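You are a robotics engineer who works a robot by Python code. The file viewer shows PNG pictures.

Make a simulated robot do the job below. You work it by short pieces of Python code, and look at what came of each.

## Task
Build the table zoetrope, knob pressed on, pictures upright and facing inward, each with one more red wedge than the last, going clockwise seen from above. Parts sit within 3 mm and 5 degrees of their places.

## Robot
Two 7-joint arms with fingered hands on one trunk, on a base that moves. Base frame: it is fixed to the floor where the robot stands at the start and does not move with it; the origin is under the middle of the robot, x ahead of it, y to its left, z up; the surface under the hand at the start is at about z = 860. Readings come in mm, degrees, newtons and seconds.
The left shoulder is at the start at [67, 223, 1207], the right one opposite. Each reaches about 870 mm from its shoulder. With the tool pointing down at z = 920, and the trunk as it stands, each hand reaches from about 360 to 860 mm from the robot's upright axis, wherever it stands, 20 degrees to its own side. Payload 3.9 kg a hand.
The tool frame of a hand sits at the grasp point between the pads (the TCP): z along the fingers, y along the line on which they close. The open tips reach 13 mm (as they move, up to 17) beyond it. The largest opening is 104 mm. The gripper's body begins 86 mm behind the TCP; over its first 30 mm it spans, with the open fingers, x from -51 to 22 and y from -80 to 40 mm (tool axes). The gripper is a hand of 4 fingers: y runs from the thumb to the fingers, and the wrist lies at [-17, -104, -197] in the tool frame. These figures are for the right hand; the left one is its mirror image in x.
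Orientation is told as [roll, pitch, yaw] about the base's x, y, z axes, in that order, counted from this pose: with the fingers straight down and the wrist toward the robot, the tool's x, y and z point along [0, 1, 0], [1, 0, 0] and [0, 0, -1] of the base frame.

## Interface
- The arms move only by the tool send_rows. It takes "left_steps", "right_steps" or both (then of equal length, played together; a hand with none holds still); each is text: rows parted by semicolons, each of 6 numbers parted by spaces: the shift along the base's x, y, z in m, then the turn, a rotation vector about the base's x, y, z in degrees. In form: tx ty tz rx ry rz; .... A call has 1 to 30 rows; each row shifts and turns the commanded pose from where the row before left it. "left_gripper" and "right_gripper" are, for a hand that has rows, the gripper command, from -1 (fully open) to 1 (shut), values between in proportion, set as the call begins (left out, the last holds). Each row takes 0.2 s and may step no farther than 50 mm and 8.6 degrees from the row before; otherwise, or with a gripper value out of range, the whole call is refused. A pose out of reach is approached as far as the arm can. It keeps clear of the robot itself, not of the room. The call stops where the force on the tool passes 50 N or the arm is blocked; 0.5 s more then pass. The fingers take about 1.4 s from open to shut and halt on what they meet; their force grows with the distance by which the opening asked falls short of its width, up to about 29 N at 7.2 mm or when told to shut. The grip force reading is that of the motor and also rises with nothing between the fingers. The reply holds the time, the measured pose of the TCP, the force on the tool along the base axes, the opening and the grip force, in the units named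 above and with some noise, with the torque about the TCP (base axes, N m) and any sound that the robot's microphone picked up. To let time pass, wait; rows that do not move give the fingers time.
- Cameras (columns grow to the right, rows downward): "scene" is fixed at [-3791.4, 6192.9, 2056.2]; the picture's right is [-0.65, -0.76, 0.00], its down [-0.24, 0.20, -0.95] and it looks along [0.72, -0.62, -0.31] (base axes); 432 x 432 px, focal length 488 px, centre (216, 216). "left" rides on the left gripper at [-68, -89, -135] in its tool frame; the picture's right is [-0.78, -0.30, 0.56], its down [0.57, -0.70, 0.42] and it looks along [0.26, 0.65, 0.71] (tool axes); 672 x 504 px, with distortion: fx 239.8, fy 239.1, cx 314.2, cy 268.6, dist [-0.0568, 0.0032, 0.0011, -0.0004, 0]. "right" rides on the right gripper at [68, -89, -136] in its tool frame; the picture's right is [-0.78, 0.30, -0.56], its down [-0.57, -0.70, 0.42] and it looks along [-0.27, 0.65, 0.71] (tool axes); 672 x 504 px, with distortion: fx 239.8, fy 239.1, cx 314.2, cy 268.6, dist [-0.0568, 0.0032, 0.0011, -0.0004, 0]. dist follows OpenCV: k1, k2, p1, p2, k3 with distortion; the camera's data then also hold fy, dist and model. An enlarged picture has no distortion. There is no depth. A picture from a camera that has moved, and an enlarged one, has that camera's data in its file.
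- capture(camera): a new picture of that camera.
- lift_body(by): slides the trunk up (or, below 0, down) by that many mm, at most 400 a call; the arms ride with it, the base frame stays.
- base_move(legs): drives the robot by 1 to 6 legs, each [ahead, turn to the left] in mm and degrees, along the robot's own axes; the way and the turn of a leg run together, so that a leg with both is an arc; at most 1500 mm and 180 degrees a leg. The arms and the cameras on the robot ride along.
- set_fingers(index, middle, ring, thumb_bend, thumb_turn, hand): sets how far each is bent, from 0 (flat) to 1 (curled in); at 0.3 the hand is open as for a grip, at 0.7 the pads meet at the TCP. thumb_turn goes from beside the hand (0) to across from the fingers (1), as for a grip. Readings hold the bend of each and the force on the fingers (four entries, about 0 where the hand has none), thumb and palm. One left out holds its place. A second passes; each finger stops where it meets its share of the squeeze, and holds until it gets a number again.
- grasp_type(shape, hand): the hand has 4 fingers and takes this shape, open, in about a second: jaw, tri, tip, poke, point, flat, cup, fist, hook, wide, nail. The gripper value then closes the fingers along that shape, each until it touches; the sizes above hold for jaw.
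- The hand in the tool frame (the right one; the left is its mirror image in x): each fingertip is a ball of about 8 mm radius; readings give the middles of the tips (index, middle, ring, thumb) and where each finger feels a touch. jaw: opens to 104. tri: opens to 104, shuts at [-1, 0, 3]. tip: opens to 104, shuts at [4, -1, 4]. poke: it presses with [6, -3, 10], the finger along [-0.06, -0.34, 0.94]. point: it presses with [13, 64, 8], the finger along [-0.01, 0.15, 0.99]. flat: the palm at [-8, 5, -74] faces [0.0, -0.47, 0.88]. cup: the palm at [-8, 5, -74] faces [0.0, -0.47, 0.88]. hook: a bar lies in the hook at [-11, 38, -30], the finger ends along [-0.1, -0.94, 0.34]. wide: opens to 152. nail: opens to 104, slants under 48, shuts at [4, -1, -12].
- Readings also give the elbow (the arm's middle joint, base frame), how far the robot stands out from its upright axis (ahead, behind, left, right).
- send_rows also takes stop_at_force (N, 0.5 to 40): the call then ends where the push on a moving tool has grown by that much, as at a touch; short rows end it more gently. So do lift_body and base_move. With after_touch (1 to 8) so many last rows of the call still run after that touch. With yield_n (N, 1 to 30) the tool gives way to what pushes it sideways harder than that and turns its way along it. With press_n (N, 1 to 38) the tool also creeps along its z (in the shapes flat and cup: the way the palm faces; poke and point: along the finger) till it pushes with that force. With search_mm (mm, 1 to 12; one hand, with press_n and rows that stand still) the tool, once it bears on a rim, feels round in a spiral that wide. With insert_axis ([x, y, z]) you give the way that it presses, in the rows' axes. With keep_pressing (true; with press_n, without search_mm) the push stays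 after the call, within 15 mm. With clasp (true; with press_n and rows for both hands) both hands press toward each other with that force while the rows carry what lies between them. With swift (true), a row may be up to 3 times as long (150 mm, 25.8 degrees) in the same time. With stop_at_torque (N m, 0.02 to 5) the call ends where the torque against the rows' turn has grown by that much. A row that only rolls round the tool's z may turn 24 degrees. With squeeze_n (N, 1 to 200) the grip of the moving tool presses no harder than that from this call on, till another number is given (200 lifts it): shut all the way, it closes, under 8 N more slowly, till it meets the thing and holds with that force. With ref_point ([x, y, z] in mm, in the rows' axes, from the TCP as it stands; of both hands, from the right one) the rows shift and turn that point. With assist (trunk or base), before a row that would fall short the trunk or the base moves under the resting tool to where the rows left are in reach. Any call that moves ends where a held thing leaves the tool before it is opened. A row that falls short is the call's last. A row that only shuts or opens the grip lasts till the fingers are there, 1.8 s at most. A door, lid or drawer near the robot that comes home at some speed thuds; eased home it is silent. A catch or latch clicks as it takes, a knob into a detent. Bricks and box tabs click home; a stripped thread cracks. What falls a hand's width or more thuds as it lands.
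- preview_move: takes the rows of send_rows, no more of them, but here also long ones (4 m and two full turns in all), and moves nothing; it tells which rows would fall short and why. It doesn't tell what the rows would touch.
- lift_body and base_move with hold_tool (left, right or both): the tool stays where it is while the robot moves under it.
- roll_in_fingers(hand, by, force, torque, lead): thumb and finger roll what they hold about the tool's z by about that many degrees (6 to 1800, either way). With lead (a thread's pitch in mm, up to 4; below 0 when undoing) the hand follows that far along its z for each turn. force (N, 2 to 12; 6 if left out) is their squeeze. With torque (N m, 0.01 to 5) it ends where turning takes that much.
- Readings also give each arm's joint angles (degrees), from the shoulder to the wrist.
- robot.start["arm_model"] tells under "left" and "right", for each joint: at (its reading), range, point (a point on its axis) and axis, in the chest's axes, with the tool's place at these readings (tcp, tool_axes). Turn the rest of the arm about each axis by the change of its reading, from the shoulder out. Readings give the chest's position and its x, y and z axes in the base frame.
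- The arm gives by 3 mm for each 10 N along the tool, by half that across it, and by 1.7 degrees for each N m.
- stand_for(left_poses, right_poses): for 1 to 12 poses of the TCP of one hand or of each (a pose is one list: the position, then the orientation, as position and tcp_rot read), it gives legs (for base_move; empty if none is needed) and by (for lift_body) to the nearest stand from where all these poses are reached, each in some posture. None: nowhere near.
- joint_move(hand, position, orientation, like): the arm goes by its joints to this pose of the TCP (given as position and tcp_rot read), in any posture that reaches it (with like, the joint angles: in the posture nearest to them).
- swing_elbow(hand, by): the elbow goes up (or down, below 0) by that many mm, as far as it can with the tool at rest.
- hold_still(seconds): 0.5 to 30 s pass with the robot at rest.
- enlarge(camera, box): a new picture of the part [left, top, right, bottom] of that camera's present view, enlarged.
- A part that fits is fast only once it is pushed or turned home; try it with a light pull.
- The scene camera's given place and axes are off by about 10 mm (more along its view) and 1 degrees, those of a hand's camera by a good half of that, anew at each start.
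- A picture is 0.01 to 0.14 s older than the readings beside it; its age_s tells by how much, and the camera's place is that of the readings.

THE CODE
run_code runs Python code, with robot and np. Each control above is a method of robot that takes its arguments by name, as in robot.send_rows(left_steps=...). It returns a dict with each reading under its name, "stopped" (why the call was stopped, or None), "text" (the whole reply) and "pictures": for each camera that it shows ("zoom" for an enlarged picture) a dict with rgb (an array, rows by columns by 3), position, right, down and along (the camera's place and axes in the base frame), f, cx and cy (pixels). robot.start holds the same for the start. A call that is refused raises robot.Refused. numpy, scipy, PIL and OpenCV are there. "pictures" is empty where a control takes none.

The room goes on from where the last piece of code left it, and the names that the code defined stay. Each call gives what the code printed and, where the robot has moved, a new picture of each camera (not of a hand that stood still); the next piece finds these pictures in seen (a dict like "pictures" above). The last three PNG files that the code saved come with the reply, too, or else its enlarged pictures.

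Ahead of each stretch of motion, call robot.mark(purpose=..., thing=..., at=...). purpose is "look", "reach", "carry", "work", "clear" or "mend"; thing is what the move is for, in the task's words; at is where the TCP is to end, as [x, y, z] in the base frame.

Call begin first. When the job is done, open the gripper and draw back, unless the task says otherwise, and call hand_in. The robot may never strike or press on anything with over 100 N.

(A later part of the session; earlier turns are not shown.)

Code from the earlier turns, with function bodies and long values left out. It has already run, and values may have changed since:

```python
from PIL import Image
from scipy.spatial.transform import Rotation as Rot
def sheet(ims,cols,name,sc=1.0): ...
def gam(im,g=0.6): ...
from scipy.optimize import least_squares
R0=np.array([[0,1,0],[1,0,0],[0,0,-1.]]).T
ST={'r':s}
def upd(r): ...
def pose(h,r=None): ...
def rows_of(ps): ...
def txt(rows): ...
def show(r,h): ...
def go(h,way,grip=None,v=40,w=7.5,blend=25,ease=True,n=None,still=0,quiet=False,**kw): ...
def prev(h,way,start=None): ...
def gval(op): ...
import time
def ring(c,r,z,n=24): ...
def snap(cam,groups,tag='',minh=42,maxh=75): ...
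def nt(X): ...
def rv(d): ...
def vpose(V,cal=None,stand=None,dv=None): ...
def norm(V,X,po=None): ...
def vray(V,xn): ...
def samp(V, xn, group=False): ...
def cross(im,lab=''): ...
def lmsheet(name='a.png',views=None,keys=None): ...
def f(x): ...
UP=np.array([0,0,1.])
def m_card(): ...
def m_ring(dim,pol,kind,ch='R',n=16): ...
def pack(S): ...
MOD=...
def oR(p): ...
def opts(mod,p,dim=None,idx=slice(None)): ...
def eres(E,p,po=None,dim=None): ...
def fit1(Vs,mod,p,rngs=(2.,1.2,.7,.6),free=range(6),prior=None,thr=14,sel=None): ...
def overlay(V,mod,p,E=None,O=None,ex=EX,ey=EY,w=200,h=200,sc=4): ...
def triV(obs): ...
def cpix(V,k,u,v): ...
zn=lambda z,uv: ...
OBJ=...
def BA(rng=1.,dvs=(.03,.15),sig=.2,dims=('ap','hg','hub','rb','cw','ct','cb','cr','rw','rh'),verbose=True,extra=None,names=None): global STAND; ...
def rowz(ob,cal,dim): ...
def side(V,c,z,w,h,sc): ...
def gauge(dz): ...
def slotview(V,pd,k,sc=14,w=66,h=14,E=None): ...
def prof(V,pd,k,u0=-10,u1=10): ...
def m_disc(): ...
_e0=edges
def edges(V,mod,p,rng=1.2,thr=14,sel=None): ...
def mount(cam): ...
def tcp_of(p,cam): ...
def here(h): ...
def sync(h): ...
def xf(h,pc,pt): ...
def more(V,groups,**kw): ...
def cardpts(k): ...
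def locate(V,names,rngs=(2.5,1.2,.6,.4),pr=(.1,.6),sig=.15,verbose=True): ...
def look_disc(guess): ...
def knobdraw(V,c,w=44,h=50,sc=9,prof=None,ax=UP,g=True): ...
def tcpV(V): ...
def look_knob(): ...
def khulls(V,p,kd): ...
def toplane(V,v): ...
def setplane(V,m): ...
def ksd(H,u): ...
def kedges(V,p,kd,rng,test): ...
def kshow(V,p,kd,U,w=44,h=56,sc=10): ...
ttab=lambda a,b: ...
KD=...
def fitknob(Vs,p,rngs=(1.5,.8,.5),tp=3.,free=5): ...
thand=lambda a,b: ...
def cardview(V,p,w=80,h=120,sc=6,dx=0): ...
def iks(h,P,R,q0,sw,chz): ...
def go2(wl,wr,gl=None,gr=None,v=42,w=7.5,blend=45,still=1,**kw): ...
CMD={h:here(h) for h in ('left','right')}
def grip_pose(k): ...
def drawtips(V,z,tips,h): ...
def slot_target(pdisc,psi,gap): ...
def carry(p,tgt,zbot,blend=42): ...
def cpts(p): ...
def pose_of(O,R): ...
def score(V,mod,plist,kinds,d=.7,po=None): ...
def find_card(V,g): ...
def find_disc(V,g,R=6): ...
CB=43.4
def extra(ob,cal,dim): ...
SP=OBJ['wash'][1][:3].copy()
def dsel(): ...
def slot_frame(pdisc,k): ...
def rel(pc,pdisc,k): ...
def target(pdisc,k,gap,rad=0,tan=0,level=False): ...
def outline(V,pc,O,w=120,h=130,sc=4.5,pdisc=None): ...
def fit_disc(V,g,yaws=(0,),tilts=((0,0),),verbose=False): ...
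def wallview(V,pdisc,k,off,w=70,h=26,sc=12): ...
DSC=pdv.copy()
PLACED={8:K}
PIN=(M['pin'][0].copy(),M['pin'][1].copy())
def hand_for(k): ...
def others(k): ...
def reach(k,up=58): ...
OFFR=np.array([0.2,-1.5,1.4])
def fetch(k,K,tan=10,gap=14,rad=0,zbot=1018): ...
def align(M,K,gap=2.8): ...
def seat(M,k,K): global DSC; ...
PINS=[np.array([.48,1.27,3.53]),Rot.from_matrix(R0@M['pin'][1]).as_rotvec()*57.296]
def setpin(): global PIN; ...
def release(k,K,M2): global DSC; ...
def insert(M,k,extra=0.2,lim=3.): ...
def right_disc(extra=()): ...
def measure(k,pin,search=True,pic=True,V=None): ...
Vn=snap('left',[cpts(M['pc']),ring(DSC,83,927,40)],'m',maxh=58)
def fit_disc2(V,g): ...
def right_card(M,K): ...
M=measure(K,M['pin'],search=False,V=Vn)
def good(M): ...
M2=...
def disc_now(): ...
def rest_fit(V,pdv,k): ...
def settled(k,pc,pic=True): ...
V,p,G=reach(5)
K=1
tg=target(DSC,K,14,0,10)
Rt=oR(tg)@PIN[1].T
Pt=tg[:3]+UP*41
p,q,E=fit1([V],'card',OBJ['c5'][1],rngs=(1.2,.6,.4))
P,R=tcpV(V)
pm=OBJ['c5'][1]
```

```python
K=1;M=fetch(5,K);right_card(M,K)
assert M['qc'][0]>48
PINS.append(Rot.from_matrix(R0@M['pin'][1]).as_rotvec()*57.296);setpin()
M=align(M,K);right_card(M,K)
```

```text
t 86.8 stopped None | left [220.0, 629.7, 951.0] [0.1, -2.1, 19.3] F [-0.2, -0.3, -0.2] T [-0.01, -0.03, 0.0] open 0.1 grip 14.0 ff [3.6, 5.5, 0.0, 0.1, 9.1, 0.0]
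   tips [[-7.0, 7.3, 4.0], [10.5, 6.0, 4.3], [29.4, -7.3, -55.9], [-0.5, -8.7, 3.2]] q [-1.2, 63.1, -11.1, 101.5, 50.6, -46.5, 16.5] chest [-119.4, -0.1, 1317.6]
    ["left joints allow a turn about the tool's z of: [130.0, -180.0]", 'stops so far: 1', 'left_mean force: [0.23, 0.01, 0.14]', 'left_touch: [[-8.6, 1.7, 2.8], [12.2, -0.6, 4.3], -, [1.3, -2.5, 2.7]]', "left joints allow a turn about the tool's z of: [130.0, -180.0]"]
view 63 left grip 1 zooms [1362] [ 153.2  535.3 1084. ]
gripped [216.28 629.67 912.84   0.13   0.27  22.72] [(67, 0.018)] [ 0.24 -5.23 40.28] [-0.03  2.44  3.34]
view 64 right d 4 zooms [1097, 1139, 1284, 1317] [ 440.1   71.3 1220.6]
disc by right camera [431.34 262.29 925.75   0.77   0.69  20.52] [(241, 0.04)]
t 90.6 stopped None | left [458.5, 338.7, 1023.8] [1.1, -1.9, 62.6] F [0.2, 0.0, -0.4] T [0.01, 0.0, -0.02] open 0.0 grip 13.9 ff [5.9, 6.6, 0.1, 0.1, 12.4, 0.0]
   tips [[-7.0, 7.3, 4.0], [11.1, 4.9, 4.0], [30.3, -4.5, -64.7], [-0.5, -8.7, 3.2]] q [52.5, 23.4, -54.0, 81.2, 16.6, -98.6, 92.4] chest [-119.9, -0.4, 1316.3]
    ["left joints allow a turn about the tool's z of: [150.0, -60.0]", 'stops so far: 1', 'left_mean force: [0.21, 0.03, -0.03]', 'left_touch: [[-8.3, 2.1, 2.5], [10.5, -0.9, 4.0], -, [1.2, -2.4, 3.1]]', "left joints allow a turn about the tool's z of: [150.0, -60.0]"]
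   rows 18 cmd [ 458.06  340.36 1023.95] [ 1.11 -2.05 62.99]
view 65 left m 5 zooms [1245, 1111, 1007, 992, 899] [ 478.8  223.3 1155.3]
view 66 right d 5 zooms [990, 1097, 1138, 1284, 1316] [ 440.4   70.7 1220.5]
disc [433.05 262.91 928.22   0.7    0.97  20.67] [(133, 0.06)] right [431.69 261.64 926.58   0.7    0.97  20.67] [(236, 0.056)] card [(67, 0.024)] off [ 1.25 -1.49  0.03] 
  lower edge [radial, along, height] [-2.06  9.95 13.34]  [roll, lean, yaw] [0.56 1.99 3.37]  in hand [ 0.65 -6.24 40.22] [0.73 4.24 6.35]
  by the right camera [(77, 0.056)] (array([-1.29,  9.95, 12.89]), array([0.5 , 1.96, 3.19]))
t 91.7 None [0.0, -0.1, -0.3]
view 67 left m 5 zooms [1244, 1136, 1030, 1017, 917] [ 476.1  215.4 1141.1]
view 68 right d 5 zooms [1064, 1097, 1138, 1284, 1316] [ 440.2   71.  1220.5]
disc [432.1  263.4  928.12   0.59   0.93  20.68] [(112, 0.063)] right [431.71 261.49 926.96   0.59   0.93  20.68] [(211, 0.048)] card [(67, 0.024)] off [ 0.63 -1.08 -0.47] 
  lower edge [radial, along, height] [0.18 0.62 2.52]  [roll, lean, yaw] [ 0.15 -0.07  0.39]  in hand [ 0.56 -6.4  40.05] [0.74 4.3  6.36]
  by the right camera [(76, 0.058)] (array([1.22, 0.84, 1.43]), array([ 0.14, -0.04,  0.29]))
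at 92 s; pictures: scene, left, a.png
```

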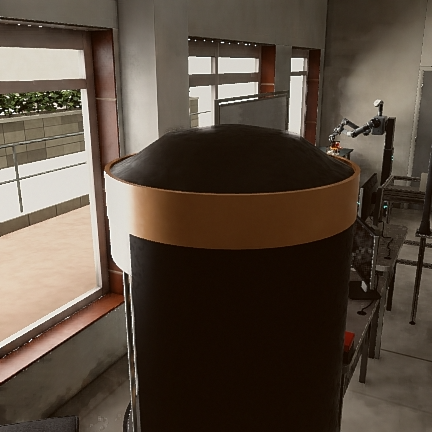

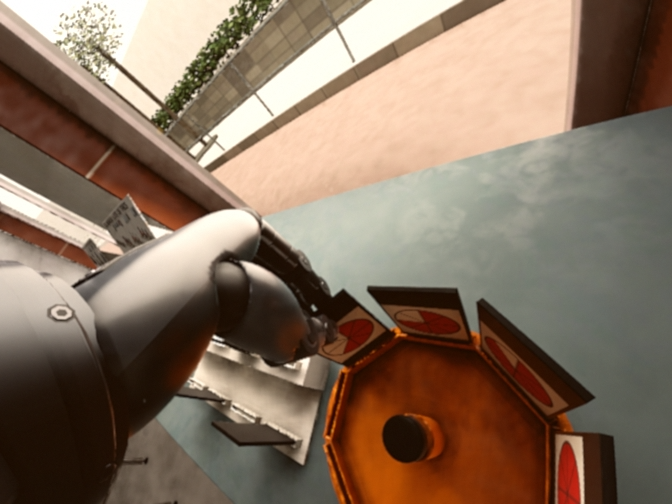

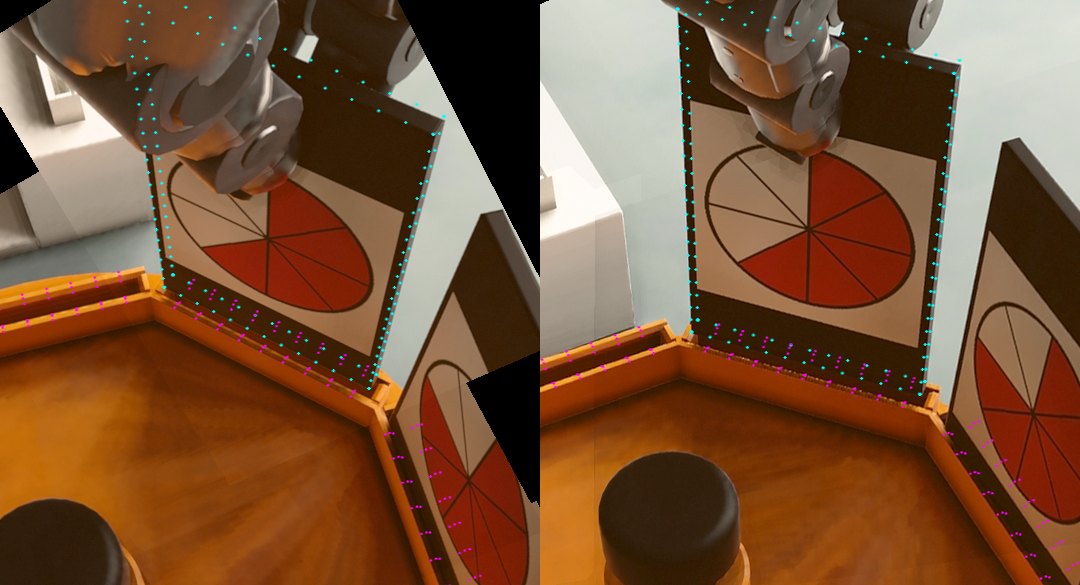

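```python
M['B'][0]=0.45
M2=seat(M,5,K);right_card(M2,K)
```

```text
t 93.5 stopped None | left [467.3, 334.4, 998.8] [0.8, -4.0, 59.5] F [-1.1, -0.8, 1.7] T [0.06, 0.02, -0.02] open 0.0 grip 14.1 ff [6.6, 6.8, 0.0, 0.0, 13.5, 0.1]
   tips [[-6.5, 6.7, 2.5], [11.3, 4.1, 4.4], [30.3, -4.5, -64.7], [0.3, -8.7, 1.4]] q [51.4, 22.5, -56.9, 78.8, 13.9, -93.4, 92.6] chest [-120.2, 0.1, 1316.3]
    ["left joints allow a turn about the tool's z of: [150.0, -60.0]", 'stops so far: 1', 'left_touch: [[-7.9, 1.1, 3.0], [10.9, -1.6, 4.3], -, [1.1, -2.4, 2.9]]', "left joints allow a turn about the tool's z of: [150.0, -60.0]"]
view 69 left m 5 zooms [1244, 1087, 988, 968, 877] [ 476.   214.6 1126.7]
view 70 right d 5 zooms [1121, 1097, 1138, 1284, 1316] [ 440.1   71.1 1220.6]
disc [430.36 263.87 926.37  -0.08   0.91  20.36] [(97, 0.046)] right [431.62 261.69 926.91  -0.08   0.91  20.36] [(206, 0.046)] card [(60, 0.025)] off [ 1.95 -1.7   1.02] 
  lower edge [radial, along, height] [-0.61 -1.49 -9.08]  [roll, lean, yaw] [ 0.42 -0.33  0.58]  in hand [ 0.16 -6.74 39.72] [0.39 4.47 6.34]
  by the right camera [(76, 0.059)] (array([  0.65,  -0.  , -11.66]), array([ 0.3 , -0.34,  0.58]))
at 93 s; pictures: scene, left, a.png
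```

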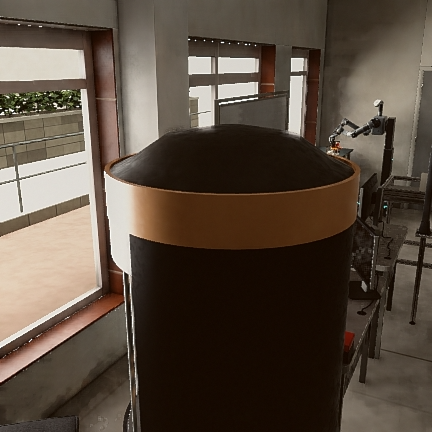

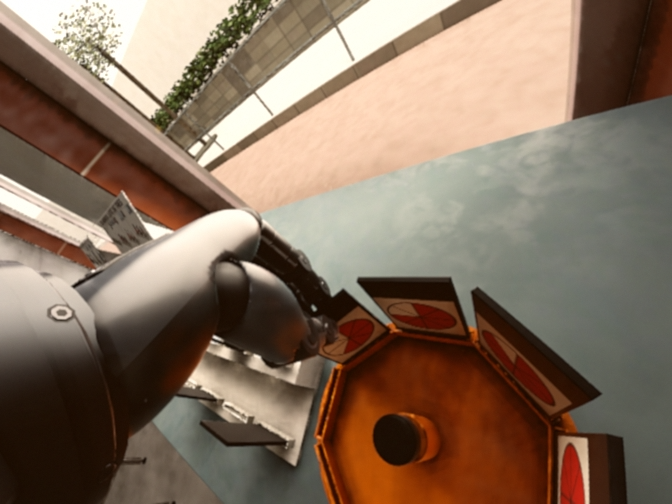

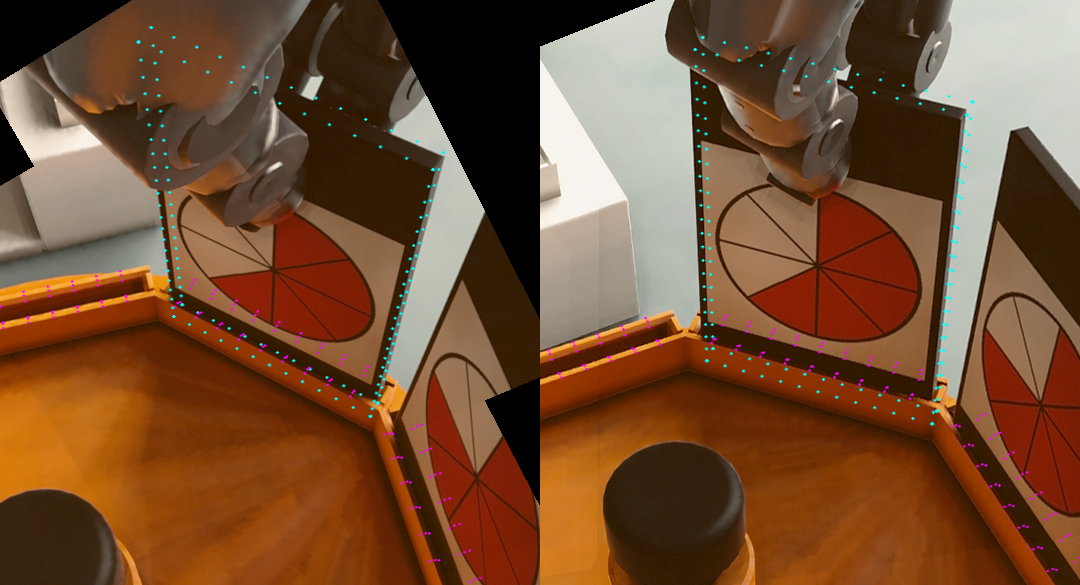

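```python
P,R=CMD['left'];ax=np.r_[SP[:2]-[.3,-1.6],0]
wt=np.r_[.25,.55,.85,np.ones(21),.85,.55,.25];an=-180*np.cumsum(wt)/wt.sum()
ps=[(P,R)]+[(rv([0,0,a])@(P-ax)+ax+UP*min(1.6,.8*(i+1)),rv([0,0,a])@R) for i,a in enumerate(an)]
rows=rows_of(ps);pv=robot.preview_move(left_steps=txt(rows))['text'];print(pv)
if pv.startswith('every row is in reach'):
    robot.mark(purpose='work',thing='turn the drum half a turn by card 5',at=[float(x) for x in ps[-1][0].round()])
    r=upd(robot.send_rows(left_steps=txt(rows+[np.zeros(6)])));show(r,'left');print(nt(r['left_elbow']),nt(r['right_elbow']))
    CMD['left']=ps[-1] if not r['stopped'] else pose('left')
    DSC[5]-=180
    M3=measure(K,M2['pin'],search=False)
```

```text
every row is in reach
left fingertips at the last pose, as now bent (base frame): [[388.0, 190.0, 998.0], [405.0, 183.0, 997.0], [428.0, 186.0, 1065.0], [403.0, 200.0, 998.0]]
t 99.1 stopped None | left [399.1, 192.8, 1000.4] [1.0, -3.8, -120.5] F [-0.4, -0.1, 0.9] T [0.03, -0.04, -0.02] open 0.0 grip 14.4 ff [6.0, 7.3, 0.1, 0.0, 13.0, 0.0]
   tips [[-6.6, 6.3, 3.5], [11.3, 4.1, 4.4], [30.3, -4.5, -64.7], [0.5, -8.6, 3.6]] q [68.3, 19.6, -56.6, 57.7, 106.6, -94.3, -95.3] chest [-120.1, -0.0, 1316.6]
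    ["left joints allow a turn about the tool's z of: [80.0, -230.0]", 'stops so far: 1', 'left_touch: [[-8.4, 1.3, 3.4], [9.9, -1.0, 3.8], -, [1.5, -3.8, 2.7]]', "left joints allow a turn about the tool's z of: [80.0, -230.0]"]
[ 255.61  280.54 1235.8 ] [ 158.72 -283.95 1127.1 ]
view 71 left m 5 zooms [1244, 1108, 1007, 995, 895] [ 387.5  313.  1128.9]
view 72 right d 5 zooms [1062, 1097, 1138, 1284, 1316] [ 440.1   71.1 1220.6]
disc [ 432.66  262.42  926.71    0.85    0.78 -158.43] [(100, 0.069)] right [ 431.82  261.93  926.34    0.85    0.78 -158.43] [(178, 0.032)] card [(68, 0.031)] off [-0.79 -0.19  1.38] 
  lower edge [radial, along, height] [-0.53 -1.47 -8.54]  [roll, lean, yaw] [ 0.81 -0.79  0.33]  in hand [ 0.94 -6.09 40.27] [1.32 3.32 7.29]
at 99 s; pictures: scene, left, a.png
```

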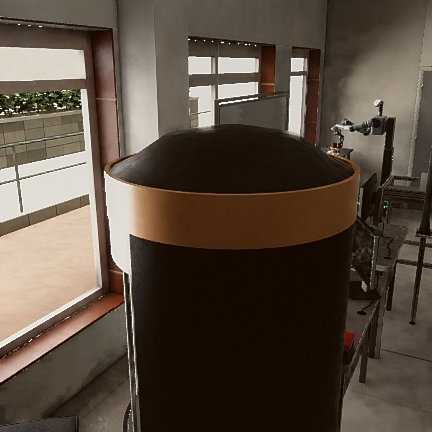

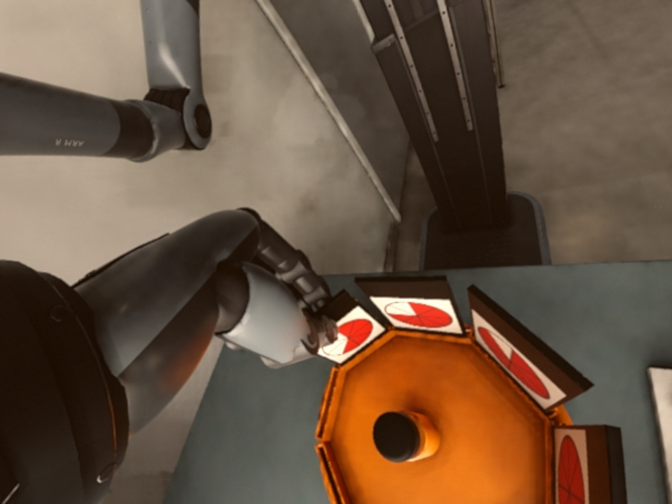

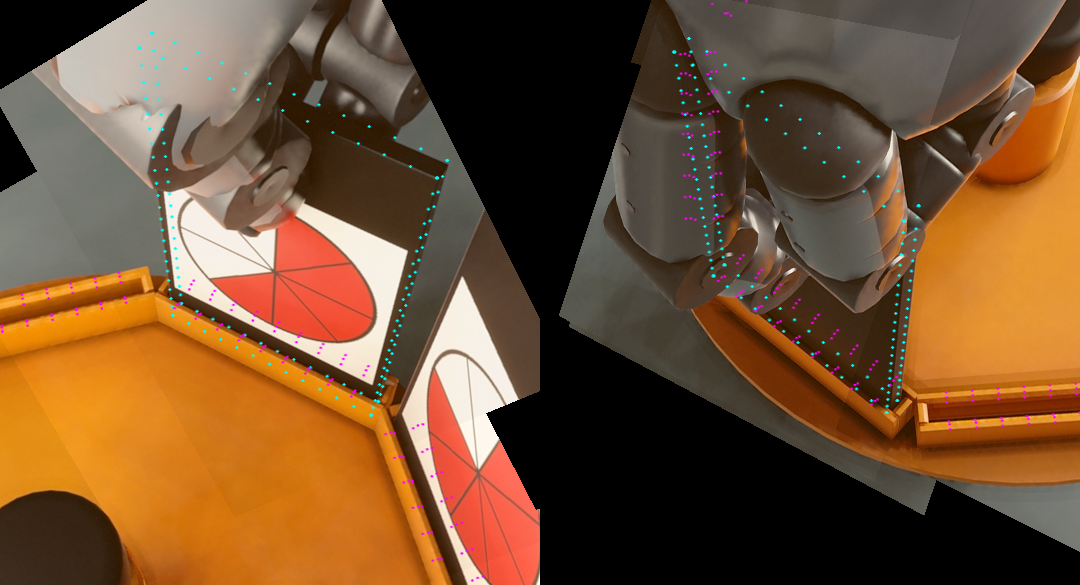

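```python
P,R=CMD['left']
r=go('left',[(P-UP*1.8,R)],n=1)
robot.mark(purpose='clear',thing='card 5',at=[float(x) for x in (CMD['left'][0]+UP*45).round()])
r=upd(robot.send_rows(left_steps='0 0 0 0 0 0',left_gripper=gval(28)));show(r,'left');PLACED[5]=K
VL=snap('left',[np.r_[ring(DSC,83,927,40),ring(DSC,80,970,40),ring(DSC,80,995,40),ring(DSC,12,970)]],'rest',maxh=58)
VR,pdr,qr=right_disc([np.r_[ring(DSC,80,970,40),ring(DSC,80,995,40)]]);print(pdr,qr);DSC[3:]=pdr[3:]
pdv,qd=fit_disc2(VL,DSC+[0,0,.6,0,0,0]);print(pdv,qd)
for k,Kk in PLACED.items():
    for V,pdx in ((VL,pdv),(VR,pdr)):
        O,Rd=slot_frame(pdx,Kk)
        if (vpose(V)[0]-O)@Rd[:,0]<-45: print(k,V['cam'],rest_fit(V,pdx,Kk)[1:])
Image.fromarray(robot.capture(camera='right')['pictures']['right']['rgb']).save('a.png')
```

```text
t 99.8 stopped None | left [398.3, 193.1, 998.5] [0.9, -3.8, -120.5] F [0.1, 0.3, 0.4] T [-0.01, 0.0, 0.01] open 0.0 grip 13.7 ff [5.8, 7.7, 0.1, 0.0, 13.4, 0.0]
   tips [[-6.6, 6.3, 3.5], [11.3, 4.1, 4.4], [30.3, -4.5, -64.7], [0.5, -8.6, 3.6]] q [68.3, 19.4, -56.6, 57.5, 106.5, -94.3, -95.4] chest [-120.3, -0.0, 1316.7]
    ["left joints allow a turn about the tool's z of: [40.0, -230.0]", 'stops so far: 1', 'left_touch: [[-7.9, 1.4, 3.5], [11.2, -0.7, 3.8], -, [1.0, -4.3, 3.2]]', "left joints allow a turn about the tool's z of: [40.0, -230.0]"]
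   rows 1 cmd [397.61 193.48 999.1 ] [   0.69   -4.01 -120.39]
t 101.1 stopped None | left [398.7, 193.1, 998.8] [0.9, -3.9, -120.3] F [-0.1, -0.1, 0.0] T [0.01, -0.02, 0.01] open 26.0 grip 0.0 ff [0.0, 0.0, 0.0, 0.0, 0.0, 0.0]
   tips [[-9.1, 21.3, 3.4], [10.9, 22.2, 4.2], [29.8, -6.9, -56.1], [0.2, -23.2, 3.3]] q [68.2, 19.5, -56.7, 57.5, 106.5, -94.2, -95.4] chest [-120.1, -0.0, 1316.6]
    ["left joints allow a turn about the tool's z of: [40.0, -230.0]", 'stops so far: 1', 'left_mean force: [0.14, -0.3, 0.44]', "left joints allow a turn about the tool's z of: [40.0, -230.0]"]
view 73 left rest 6 zooms [990, 911, 964, 865, 844, 775] [ 387.7  312.8 1127.5]
view 74 right d 8 zooms [992, 1051, 1167, 1215, 1097, 1138, 1284, 1316] [ 440.2   71.1 1220.6]
[ 432.02  262.18  925.85    0.08    1.09 -159.27] [(179, 0.032)]
[ 433.1   262.34  927.16    0.08    1.09 -159.27] [(97, 0.08)]
8 right ((0, None), array([ 0.36, -0.7 , -9.5 ]), array([-0.  , -4.5 ,  0.04]))
7 right ((0, None), array([ -0.2,  -0.7, -10.5]), array([ 0.  ,  2.5 , -0.02]))
6 left ((84, 0.041), array([ 0.01, -0.62, -9.23]), array([0.2 , 3.5 , 0.06]))
5 left ((59, 0.028), array([-1.54, -1.67, -6.43]), array([0.35, 0.28, 0.25]))
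at 101 s; pictures: scene, left, a.png
```

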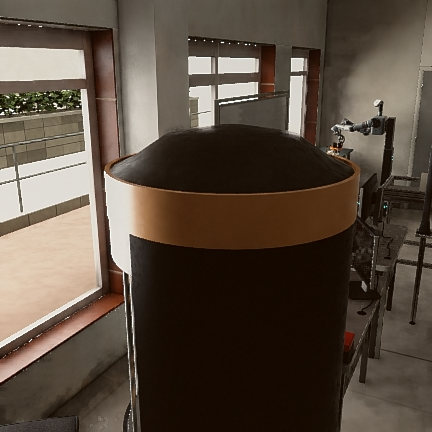

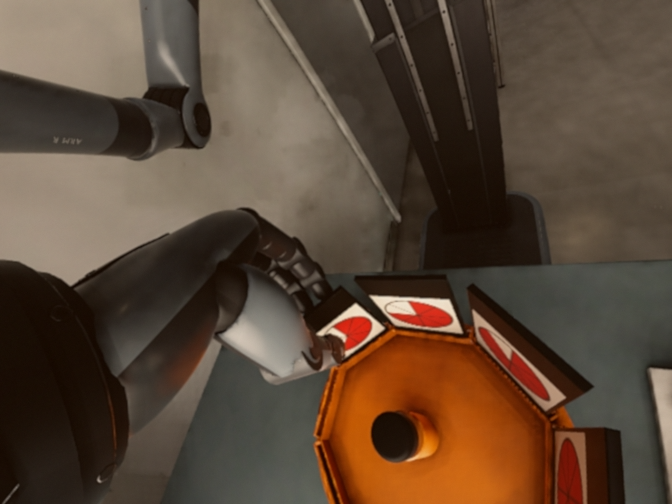

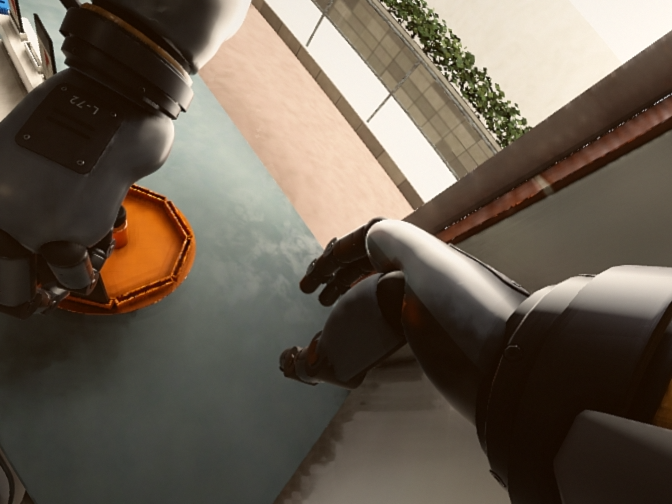

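```python
def m_box():
    S=[];F=[];ex,ey=np.eye(3)[:2]
    for sx in (-1,1):
        x=2+sx*1.82
        for sy in (-1,1):
            for u in np.linspace(-30,46,12): S.append((np.array([x,sy*27.5,u]),{},UP,(sx*ex+sy*ey)/1.414,1,'R','box'));F.append((sx*ex,sy*ey))
        for u in np.linspace(-23,23,8): S.append((np.array([x,u,50.9]),{},ey,(sx*ex+UP)/1.414,1,'R','box'));F.append((sx*ex,UP))
    return pack(S),np.array(F)
MOD['box'],BOXF=m_box()
def hidden(o,X,boxes,m=1.0):
    out=np.zeros(len(X),bool)
    for p,lo,hi in boxes:
        R=oR(p);a=(X-p[:3])@R;d=(o-X)@R;d/=np.linalg.norm(d,axis=1)[:,None];d[abs(d)<1e-9]=1e-9
        t1=(np.array(lo)-m-a)/d;t2=(np.array(hi)+m-a)/d
        tn=np.minimum(t1,t2).max(1);tf=np.maximum(t1,t2).min(1);out|=(tn<tf)&(tf>0)&(tn>-1.5)
    return out
cbox=lambda p:(p,[0,-27.7,-44.7],[4,27.7,51.1])
KN=np.r_[SP[:2],953.9,0,0]
def knob_obs(V):
    p=KN.copy();setplane(V,p[:3]+UP*14);m,ex,ey,d=V['kp']
    test=lambda a,b:(a.max(1)<85)&(b[:,0]>a[:,0]+45)&(b[:,0]>b[:,2]+40)
    for rg in (3,1.2,.5):
        U=kedges(V,p,KD,rg,test)
        if len(U)<35:return None
        H=khulls(V,p,KD);o=least_squares(lambda x:ksd(H,U-x),np.zeros(2),loss='cauchy',f_scale=max(.15,rg/5));p[:3]+=ex*o.x[0]+ey*o.x[1]
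    if np.linalg.svd(o.jac,compute_uv=False)[-1]<2:return None
    return norm(V,p[:3]+UP*14)
def in_slot(pdx,Kk,x):
    O,Rd=slot_frame(pdx,Kk);Rc=Rd@rv(x[3:]);return O+Rd@x[:3]-Rc@[2,0,-CB],Rc
STATE={}
def boxedges(V,p,rg,boxes):
    o=vpose(V)[0];X=opts('box',p);l=(o-X)@oR(p);f=np.einsum('ijk,ik->ij',BOXF,l)
    E=_e0(V,'box',p,rg,25,(f[:,0]*f[:,1]<0)&~hidden(o,X,boxes,1.5))
    if len(E['idx']):
        st=(.7/np.linalg.norm(o-p[:3]));c,g=samp(V,np.stack([E['xo']-E['nu']*st,E['xo']+E['nu']*st],1))
        k=(c[:,0].max(1)<75)&(c[:,1,0]>c[:,0,0]+50)
        for key in ('idx','xo','nu','w','g'):E[key]=E[key][k]
    return E
def joint(Vs,pdx,held=None,free_depth=(),rngs=(1.5,.8,.5,.4),verbose=True,dvp=(.1,.9)):
    pdx=pdx.copy();ks=list(STATE);cs={k:STATE[k][1].copy() for k in ks};h=None if held is None else held.copy()
    for V in Vs: V.setdefault('dv',np.zeros(6))
    ko=[knob_obs(V) for V in Vs]
    for rg in rngs:
        cp={k:pose_of(*in_slot(pdx,STATE[k][0],cs[k])) for k in ks}
        if h is not None:cp['h']=h
        Es=[]
        for i,V in enumerate(Vs):
            o=vpose(V)[0];kb=(np.r_[SP[:2],915,0,0,0],[-13,-13,0],[13,13,60])
            X=opts('disc',pdx);Es.append((i,'d',edges(V,'disc',pdx,rg,sel=~hidden(o,X,[cbox(c) for c in cp.values()],.15)&~hidden(o,X,[kb]))))
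            for k,c in cp.items():
                ob=[cbox(x) for j,x in cp.items() if j!=k]+[kb]
                if (o-c[:3])@oR(c)[:,0]<-20: Es.append((i,k,edges(V,'card',c,rg*1.3,sel=~hidden(o,opts('card',c),ob))))
                Es.append((i,k,boxedges(V,c,rg*1.3,ob)))
        Es=[e for e in Es if len(e[2]['idx'])>3];c_=max(.1,rg/5);nv=len(Vs)
        x0=np.r_[pdx,np.concatenate([V['dv'] for V in Vs]),np.concatenate([cs[k] for k in ks]+[[]]),h if h is not None else []]
        def f(x):
            d=x[:6];dv=x[6:6+6*nv].reshape(-1,6);cc=dict(zip(ks,x[6+6*nv:6+6*nv+6*len(ks)].reshape(-1,6)))
            P={k:pose_of(*in_slot(d,STATE[k][0],cc[k])) for k in ks};P['d']=d;P['h']=x[-6:]
            po=[vpose(V,dv=a) for V,a in zip(Vs,dv)];res=[]
            for i,k,E in Es:
                e=eres(E,P[k],po[i]);res.append(np.sign(e)*c_*np.sqrt(np.log1p((e/c_)**2))/(.3 if E['mod']=='box' else .15))
            for V,q,a in zip(Vs,po,ko):
                if a is not None: res.append((norm(V,KN[:3]+UP*14,q)-a)*((KN[:3]-q[0])@q[1][2])/.12)
            res.append((dv/([dvp[0]]*3+[dvp[1]]*3)).ravel())
            z=oR(d)[:,2];res.append((d[:3]-SP-[-5*z[0],-5*z[1],15.85+9*np.hypot(z[0],z[1])])/[.2,.2,.12])
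            for k in ks: res.append((cc[k]-[-.07*cc[k][4],0,-10.5,0,0,0])/[.15,.6,3 if k in free_depth else .25,1.5 if k in free_depth else .15,4,.4])
            return np.concatenate(res)
        o=least_squares(f,x0,x_scale='jac',max_nfev=8);x=o.x;pdx=x[:6].copy()
        for V,a in zip(Vs,x[6:6+6*nv].reshape(-1,6)):V['dv']=a.copy()
        cs=dict(zip(ks,x[6+6*nv:6+6*nv+6*len(ks)].reshape(-1,6).copy()))
        if h is not None:h=x[-6:].copy()
    P={k:pose_of(*in_slot(pdx,STATE[k][0],cs[k])) for k in ks};P['d']=pdx;P['h']=h
    st=[(Vs[i]['cam'][0],k,E['mod'][0],len(E['idx']),round(float(np.median(abs(eres(E,P[k])))*1.5),2)) for i,k,E in Es]
    if verbose:
        print('joint disc',pdx,'knob',[a is not None for a in ko],'dv',[V['dv'] for V in Vs]);print('   ',' '.join('%s:%s%s:%d/%.2f'%x for x in st))
        for k in ks:print('    card',k,cs[k])
    return pdx,h,cs,st
for k,Kk in PLACED.items():STATE[k]=(Kk,np.array([-.2,0,-10.5,0,3.3,0]))
STATE[5]=(1,np.array([0,0,-10.5,0,0.,0]))
VL['dv']=np.r_[0,0,0,DSC[:3]-pdv[:3]];VR['dv']=np.r_[0,0,0,DSC[:3]-pdr[:3]]
t0=time.time();pdx,_,cs,st=joint([VL,VR],DSC,free_depth=(5,));print(time.time()-t0)
def showall(V,pdx,cs,h=None,sc=3.2):
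    O=pdx[:3]+UP*35;ims=[outline(V,pose_of(*in_slot(pdx,STATE[k][0],cs[k])),O,w=220,h=220,sc=sc,pdisc=pdx) for k in cs]+([outline(V,h,O,w=220,h=220,sc=sc)] if h is not None else [])
    base=gam(ims[0],1.);out=ims[0].copy()
    for im in ims[1:]:
        m=(im[...,2].astype(int)-out[...,2])>25;out[m]=im[m]
    return out
sheet([showall(V,pdx,cs) for V in (VL,VR)],2,'a.png')
```

```text
joint disc [ 432.81  262.66  926.94    0.06    1.1  -159.27] knob [True, False] dv [array([ 0.05,  0.06, -0.01,  0.09, -0.05, -0.35]), array([ 0.04, -0.03, -0.02,  0.57,  0.3 ,  0.91])]
    l:dd:143/0.14 l:8c:32/0.02 l:7c:84/0.03 l:7b:6/0.11 l:6c:84/0.06 l:5c:58/0.06 r:dd:178/0.04 r:5b:7/0.60
    card 8 [ -0.11   0.96 -10.46  -0.08   3.8   -0.22]
    card 7 [  0.25   0.41 -10.13   0.02   3.63   0.07]
    card 6 [ 0.06 -0.31 -9.94  0.08  3.56  0.12]
    card 5 [-0.06 -1.06 -9.59  0.21  0.85  0.16]
6.371819734573364
at 101 s; pictures: a.png
```

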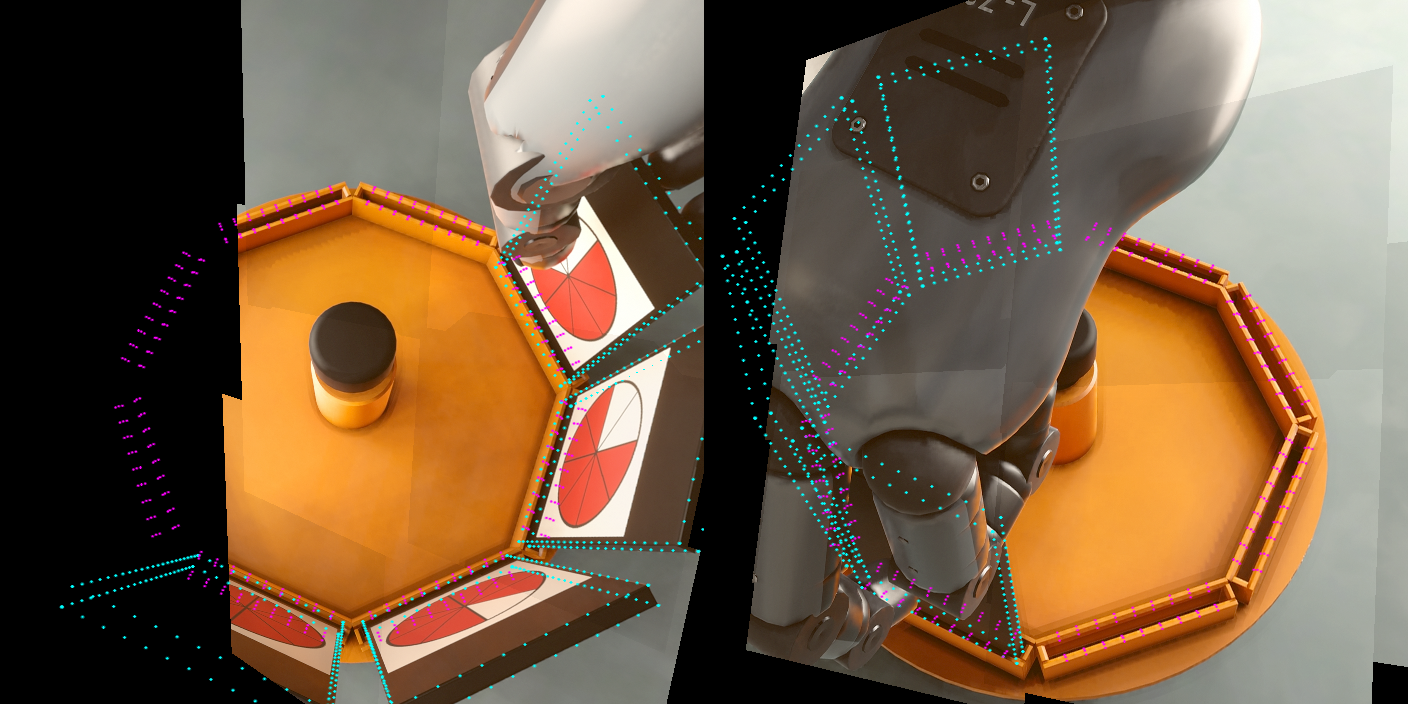

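```python
DSC=pdx.copy()
for k in cs:STATE[k]=(STATE[k][0],cs[k])
def views(extra=()):
    g=np.r_[ring(DSC,83,927,40),ring(DSC,80,970,40),ring(DSC,14,965)]
    V=snap('left',list(extra)+[g],'m',maxh=56)
    Vr,pdr,qr=right_disc(list(extra)+[np.r_[ring(DSC,80,975,40),ring(DSC,80,1005,40)]]);DSC[3:]=pdr[3:]
    z=oR(DSC)[:,2];DSC[:3]=SP+[-5*z[0],-5*z[1],15.85+9*np.hypot(z[0],z[1])]
    pdv,qd=fit_disc2(V,DSC+[0,0,.6,0,0,0])
    return V,Vr,DSC[:3]-pdv[:3],DSC[:3]-pdr[:3]
def measure(k,pin,search=True):
    global DSC
    P,R=here('left');g=pose_of(P+R@pin[0],R@pin[1])
    V,Vr,dl,dr=views([cpts(g)])
    pc,qc,E=find_card(V,g) if search else fit1([V],'card',g,rngs=(2,1.2,.6,.4))
    if not search and (qc[0][0]<45 or qc[0][1]>.07): pc,qc,E=find_card(V,g)
    V['dv']=np.r_[0,0,0,dl];Vr['dv']=np.r_[0,0,0,dr];pc[:3]+=dl
    print('  left alone',rel(pc,DSC,k),qc)
    pdx,pc,cs,st=joint([V,Vr],DSC,pc,rngs=(1.2,.7,.45,.4));DSC=pdx.copy()
    for j in cs:STATE[j]=(STATE[j][0],cs[j])
    B,ang=rel(pc,pdx,k);P,R=tcpV(V);pin=(R.T@(pc[:3]-P),R.T@oR(pc));off=P-CMD['left'][0]
    print('  LOWER EDGE [radial, along, height]',B,' [roll, lean, yaw]',ang,' in hand',pin[0],Rot.from_matrix(R0@pin[1]).as_rotvec()*57.3,'off',off)
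    O=slot_frame(pdx,k)[0]+UP*(20+max(B[2],0)*.5)
    sheet([outline(V,pc,O,pdisc=pdx),outline(Vr,pc,O,pdisc=pdx)],2,'a.png')
    qd=min((s_[4],s_[3]) for s_ in st if s_[1]=='d')[::-1]
    return dict(V=V,pc=pc,pd=pdx,B=B,ang=ang,pin=pin,qc=qc[0],qd=qd,off=off,Vr=Vr)
def reach(k,up=58):
    P,R=CMD['left'];Ph,Rh=hand_for(k);Pc=Ph-OFFR;H=max(P[2]+up,1050)
    robot.mark(purpose='reach',thing='picture card with %d red wedge%s'%(k,'s'*(k>1)),at=[float(x) for x in Pc.round()])
    way=[(P+UP*28,R),(np.r_[P[:2],H],R),(np.r_[Pc[:2],H],Rh),(Pc+UP*26,Rh),(Pc,Rh)]
    r=go('left',way,v=42,w=8,blend=45,still=1)
    V=snap('left',[cardpts(k)],'at%d'%k,maxh=60);locate(V,['c%d'%k],pr=(.08,.8));p=OBJ['c%d'%k][1];P,R=tcpV(V)
    G=R.T@(p[:3]+oR(p)@[2,0,38.7]-P);print('grip point in tool',G,'off',P-Pc)
    Image.fromarray(outline(V,p,p[:3]+UP*10)).save('b.png')
    assert not r['stopped'] and abs(G[0])<4 and abs(G[1]+1)<2.2 and abs(G[2]-3)<3
print(np.array(PINS))
OFFD=np.array([0,-1.5,.5])
reach(4)
K=2;M=fetch(4,K,zbot=1026)
```

```text
[[ 0.48  1.27  3.53]
 [-1.1   2.29  2.42]
 [-0.92  2.55  1.53]
 [ 0.73  4.24  6.35]]
t 105.9 stopped None | left [310.6, 407.9, 952.5] [0.3, -2.8, 18.4] F [0.4, -0.4, 0.8] T [-0.01, 0.02, 0.0] open 26.9 grip 0.0 ff [0.0, 0.1, 0.0, 0.0, 0.0, 0.0]
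   tips [[-9.1, 21.3, 3.4], [10.9, 22.2, 4.2], [30.4, -6.4, -53.8], [0.2, -23.2, 3.3]] q [26.4, 66.1, -55.8, 117.5, 20.6, -54.7, 67.3] chest [-119.9, -1.1, 1316.9]
    ["left joints allow a turn about the tool's z of: [220.0, -80.0]", 'stops so far: 1', "left joints allow a turn about the tool's z of: [220.0, -80.0]"]
   rows 23 cmd [309.32 408.37 952.83] [ 0.16 -2.62 18.45]
view 75 left at4 1 zooms [1362] [ 241.6  311.9 1082.7]
locate 75 [ 0.03  0.05 -0.02 -1.23  1.26  0.39] [('c4', 57, 0.04)]
grip point in tool [-0.69 -1.26  2.13] off [ 0.11 -0.28  0.55]
t 107.4 stopped None | left [309.2, 407.2, 951.7] [0.3, -2.8, 18.4] F [-0.6, 0.4, 0.2] T [0.05, -0.01, -0.06] open 0.0 grip 13.9 ff [1.5, 3.8, 0.0, 0.1, 5.2, 0.0]
   tips [[-6.7, 7.9, 3.7], [11.3, 6.4, 4.6], [29.9, -6.6, -54.9], [0.2, -10.0, 3.5]] q [26.3, 66.2, -55.7, 117.6, 20.4, -54.8, 67.4] chest [-119.7, -1.1, 1316.9]
    ["left joints allow a turn about the tool's z of: [220.0, -80.0]", 'stops so far: 1', 'left_mean force: [0.17, -0.13, -0.07]', 'left_touch: [[-8.0, 1.7, 3.6], [11.2, -0.4, 4.5], -, [1.5, -3.4, 2.8]]', "left joints allow a turn about the tool's z of: [220.0, -80.0]"]
view 76 left grip 1 zooms [1362] [ 240.4  312.6 1083.4]
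gripped [307.29 406.13 912.92   0.13  -0.93  22.59] [(68, 0.022)] [-0.33 -4.94 40.65] [0.05 1.89 4.13]
Traceback (most recent call last):
  File "code66", line 39, in <module>
    K=2;M=fetch(4,K,zbot=1026)
          ~~~~~^^^^^^^^^^^^^^^
  File "code52", line 13, in fetch
    assert r['left_opening']<6 and min(r['left_finger forces'][:2])>1.5 and q[0][0]>45
           ^^^^^^^^^^^^^^^^^^^^^^^^^^^^^^^^^^^^^^^^^^^^^^^^^^^^^^^^^^^^^^^^^^^^^^^^^^^
AssertionError
at 107 s; pictures: scene, left, b.png
```

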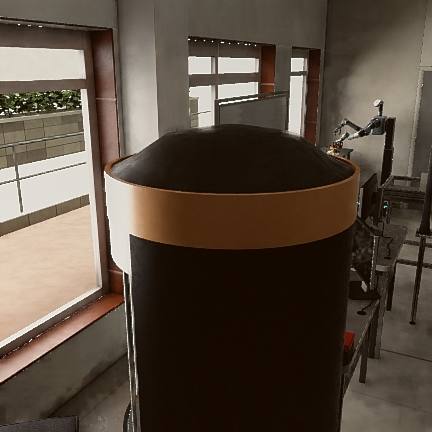

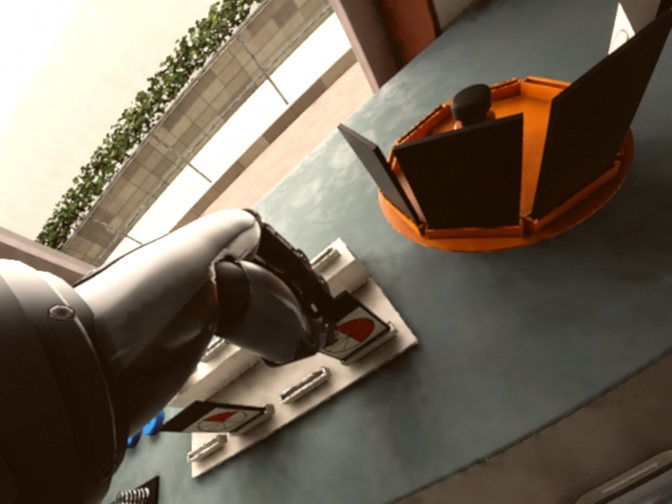

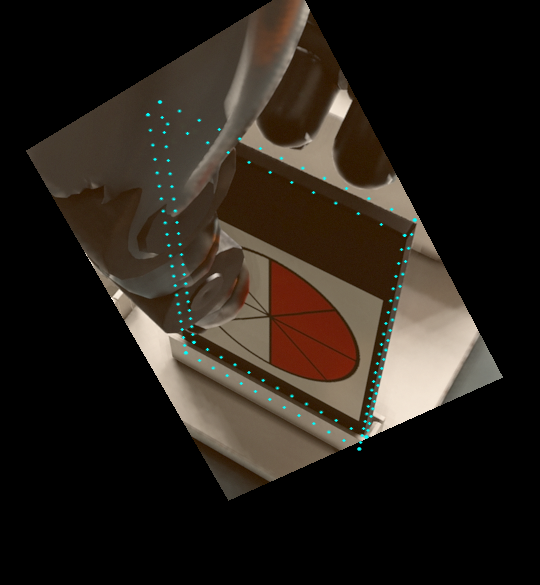

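```python
def pinch():
    r=upd(robot.send_rows(left_steps='0 0 0 0 0 0',left_gripper=1,squeeze_n=14));print('pinch',r['left_opening'],r['left_finger forces'])
def bring(k,K,tan=10,gap=14,rad=0,zbot=1026):
    r=ST['r']
    if r['left_finger forces'][4]<9: r=upd(robot.hold_still(seconds=.5));print(r['left_finger forces'])
    V=snap('left',[cardpts(k)],'grip',maxh=60)
    p,q,E=fit1([V],'card',OBJ['c%d'%k][1],rngs=(3,2,1.2,.6,.4));P,R=tcpV(V)
    pin=(R.T@(p[:3]-P),R.T@oR(p));print('gripped',p,q,pin[0],Rot.from_matrix(R0@pin[1]).as_rotvec()*57.3)
    assert r['left_opening']<6 and min(r['left_finger forces'][:2])>2.5 and q[0][0]>45
    disc_now()
    G=pin[0]+pin[1]@[2,0,38.7];a=Rot.from_matrix(R0@PIN[1]).as_rotvec();a[0]=Rot.from_matrix(R0@pin[1]).as_rotvec()[0]
    Rin=R0.T@Rot.from_rotvec(a).as_matrix();pin2=(G-Rin@[2,0,38.7],Rin)
    P,R=CMD['left'];tg=target(DSC,K,gap,rad,tan);Rt=oR(tg)@Rin.T;Pt=tg[:3]-Rt@pin2[0]-OFFD
    robot.mark(purpose='carry',thing='picture card with %d red wedge%s'%(k,'s'*(k>1)),at=[float(x) for x in (Pt+target(DSC,K,-11)[:3]-tg[:3]).round()])
    H=zbot+CB+41.3;up=oR(p)[:,2]
    way=[(P+up*22,R),(np.r_[(P+up*22)[:2],H],R)]
    way+=[(np.r_[Pt[:2],H],Rt),(Pt,Rt)] if H-Pt[2]>5 else [(Pt,Rt)]
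    r=go('left',way,v=40,w=8,blend=42,still=2);assert not r['stopped']
    M=measure(K,pin2);PINS.append(Rot.from_matrix(R0@M['pin'][1]).as_rotvec()*57.296);setpin()
    return M
K=2;M=bring(4,K)
```

```text
[5.4, 8.8, 0.0, 0.0, 14.3, 0.0]
view 77 left grip 1 zooms [1362] [ 240.2  312.5 1083.4]
gripped [307.81 406.19 912.92  -0.01  -0.03  22.71] [(69, 0.025)] [-0.38 -4.32 40.74] [-0.14  2.8   4.3 ]
view 78 right d 4 zooms [1097, 1139, 1287, 1319] [ 440.1   71.2 1220.6]
disc by right camera [ 432.06  262.26  925.64    0.11    1.22 -159.33] [(209, 0.045)]
t 112.1 stopped None | left [468.0, 194.0, 1024.3] [1.3, -2.4, -72.5] F [-0.5, 0.4, -0.7] T [0.0, -0.02, 0.02] open 0.0 grip 14.0 ff [6.7, 7.5, 0.1, 0.1, 14.3, 0.1]
   tips [[-6.7, 7.9, 3.7], [10.9, 5.5, 5.0], [29.4, -5.7, -63.7], [0.5, -7.9, 3.1]] q [65.0, 27.8, -55.9, 71.8, 95.7, -65.6, -50.3] chest [-120.1, 0.2, 1316.7]
    ["left joints allow a turn about the tool's z of: [30.0, -140.0]", 'stops so far: 1', 'left_mean force: [-0.05, -0.03, -0.64]', 'left_touch: [[-8.1, 3.3, 2.9], [11.0, 1.4, 4.2], -, [0.7, -2.0, 3.4]]', "left joints allow a turn about the tool's z of: [30.0, -140.0]"]
   rows 20 cmd [ 467.42  194.03 1025.01] [  1.44  -2.62 -72.85]
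view 79 left m 5 zooms [1247, 1025, 932, 908, 826] [ 371.3  264.2 1155.3]
view 80 right d 9 zooms [1320, 959, 1018, 1120, 1174, 1097, 1138, 1284, 1316] [ 440.2   70.8 1220.5]
  left alone (array([-3.46,  7.71, 15.53]), array([-0.09,  0.96,  3.06])) [(71, 0.026)]
joint disc [ 432.7   262.97  926.88    0.06    1.   -159.29] knob [False, True] dv [array([ 0.06, -0.  , -0.05, -1.27, -1.38, -0.21]), array([-0.03,  0.06, -0.01,  0.97,  0.78,  1.41])]
    l:dd:159/0.08 l:7c:16/0.02 l:6c:84/0.05 l:5c:84/0.08 l:hc:71/0.03 l:hb:9/0.34 r:dd:106/0.08 r:8c:80/0.07 r:8b:7/0.39 r:7c:82/0.03 r:7b:15/0.43 r:5b:11/0.16 r:hb:6/0.09
    card 8 [ -0.24   0.71 -10.4   -0.13   3.44   0.01]
    card 7 [ -0.25   0.67 -10.25  -0.05   3.57  -0.07]
    card 6 [  0.29  -0.18 -10.1    0.06   3.75  -0.03]
    card 5 [  0.33  -1.21 -10.15   0.12   1.16   0.17]
  LOWER EDGE [radial, along, height] [-3.    7.86 14.39]  [roll, lean, yaw] [0.05 1.28 3.03]  in hand [-0.33 -4.68 40.98] [-0.21  3.64  6.38] off [-1.99 -0.87  1.04]
at 112 s; pictures: scene, left, a.png
```

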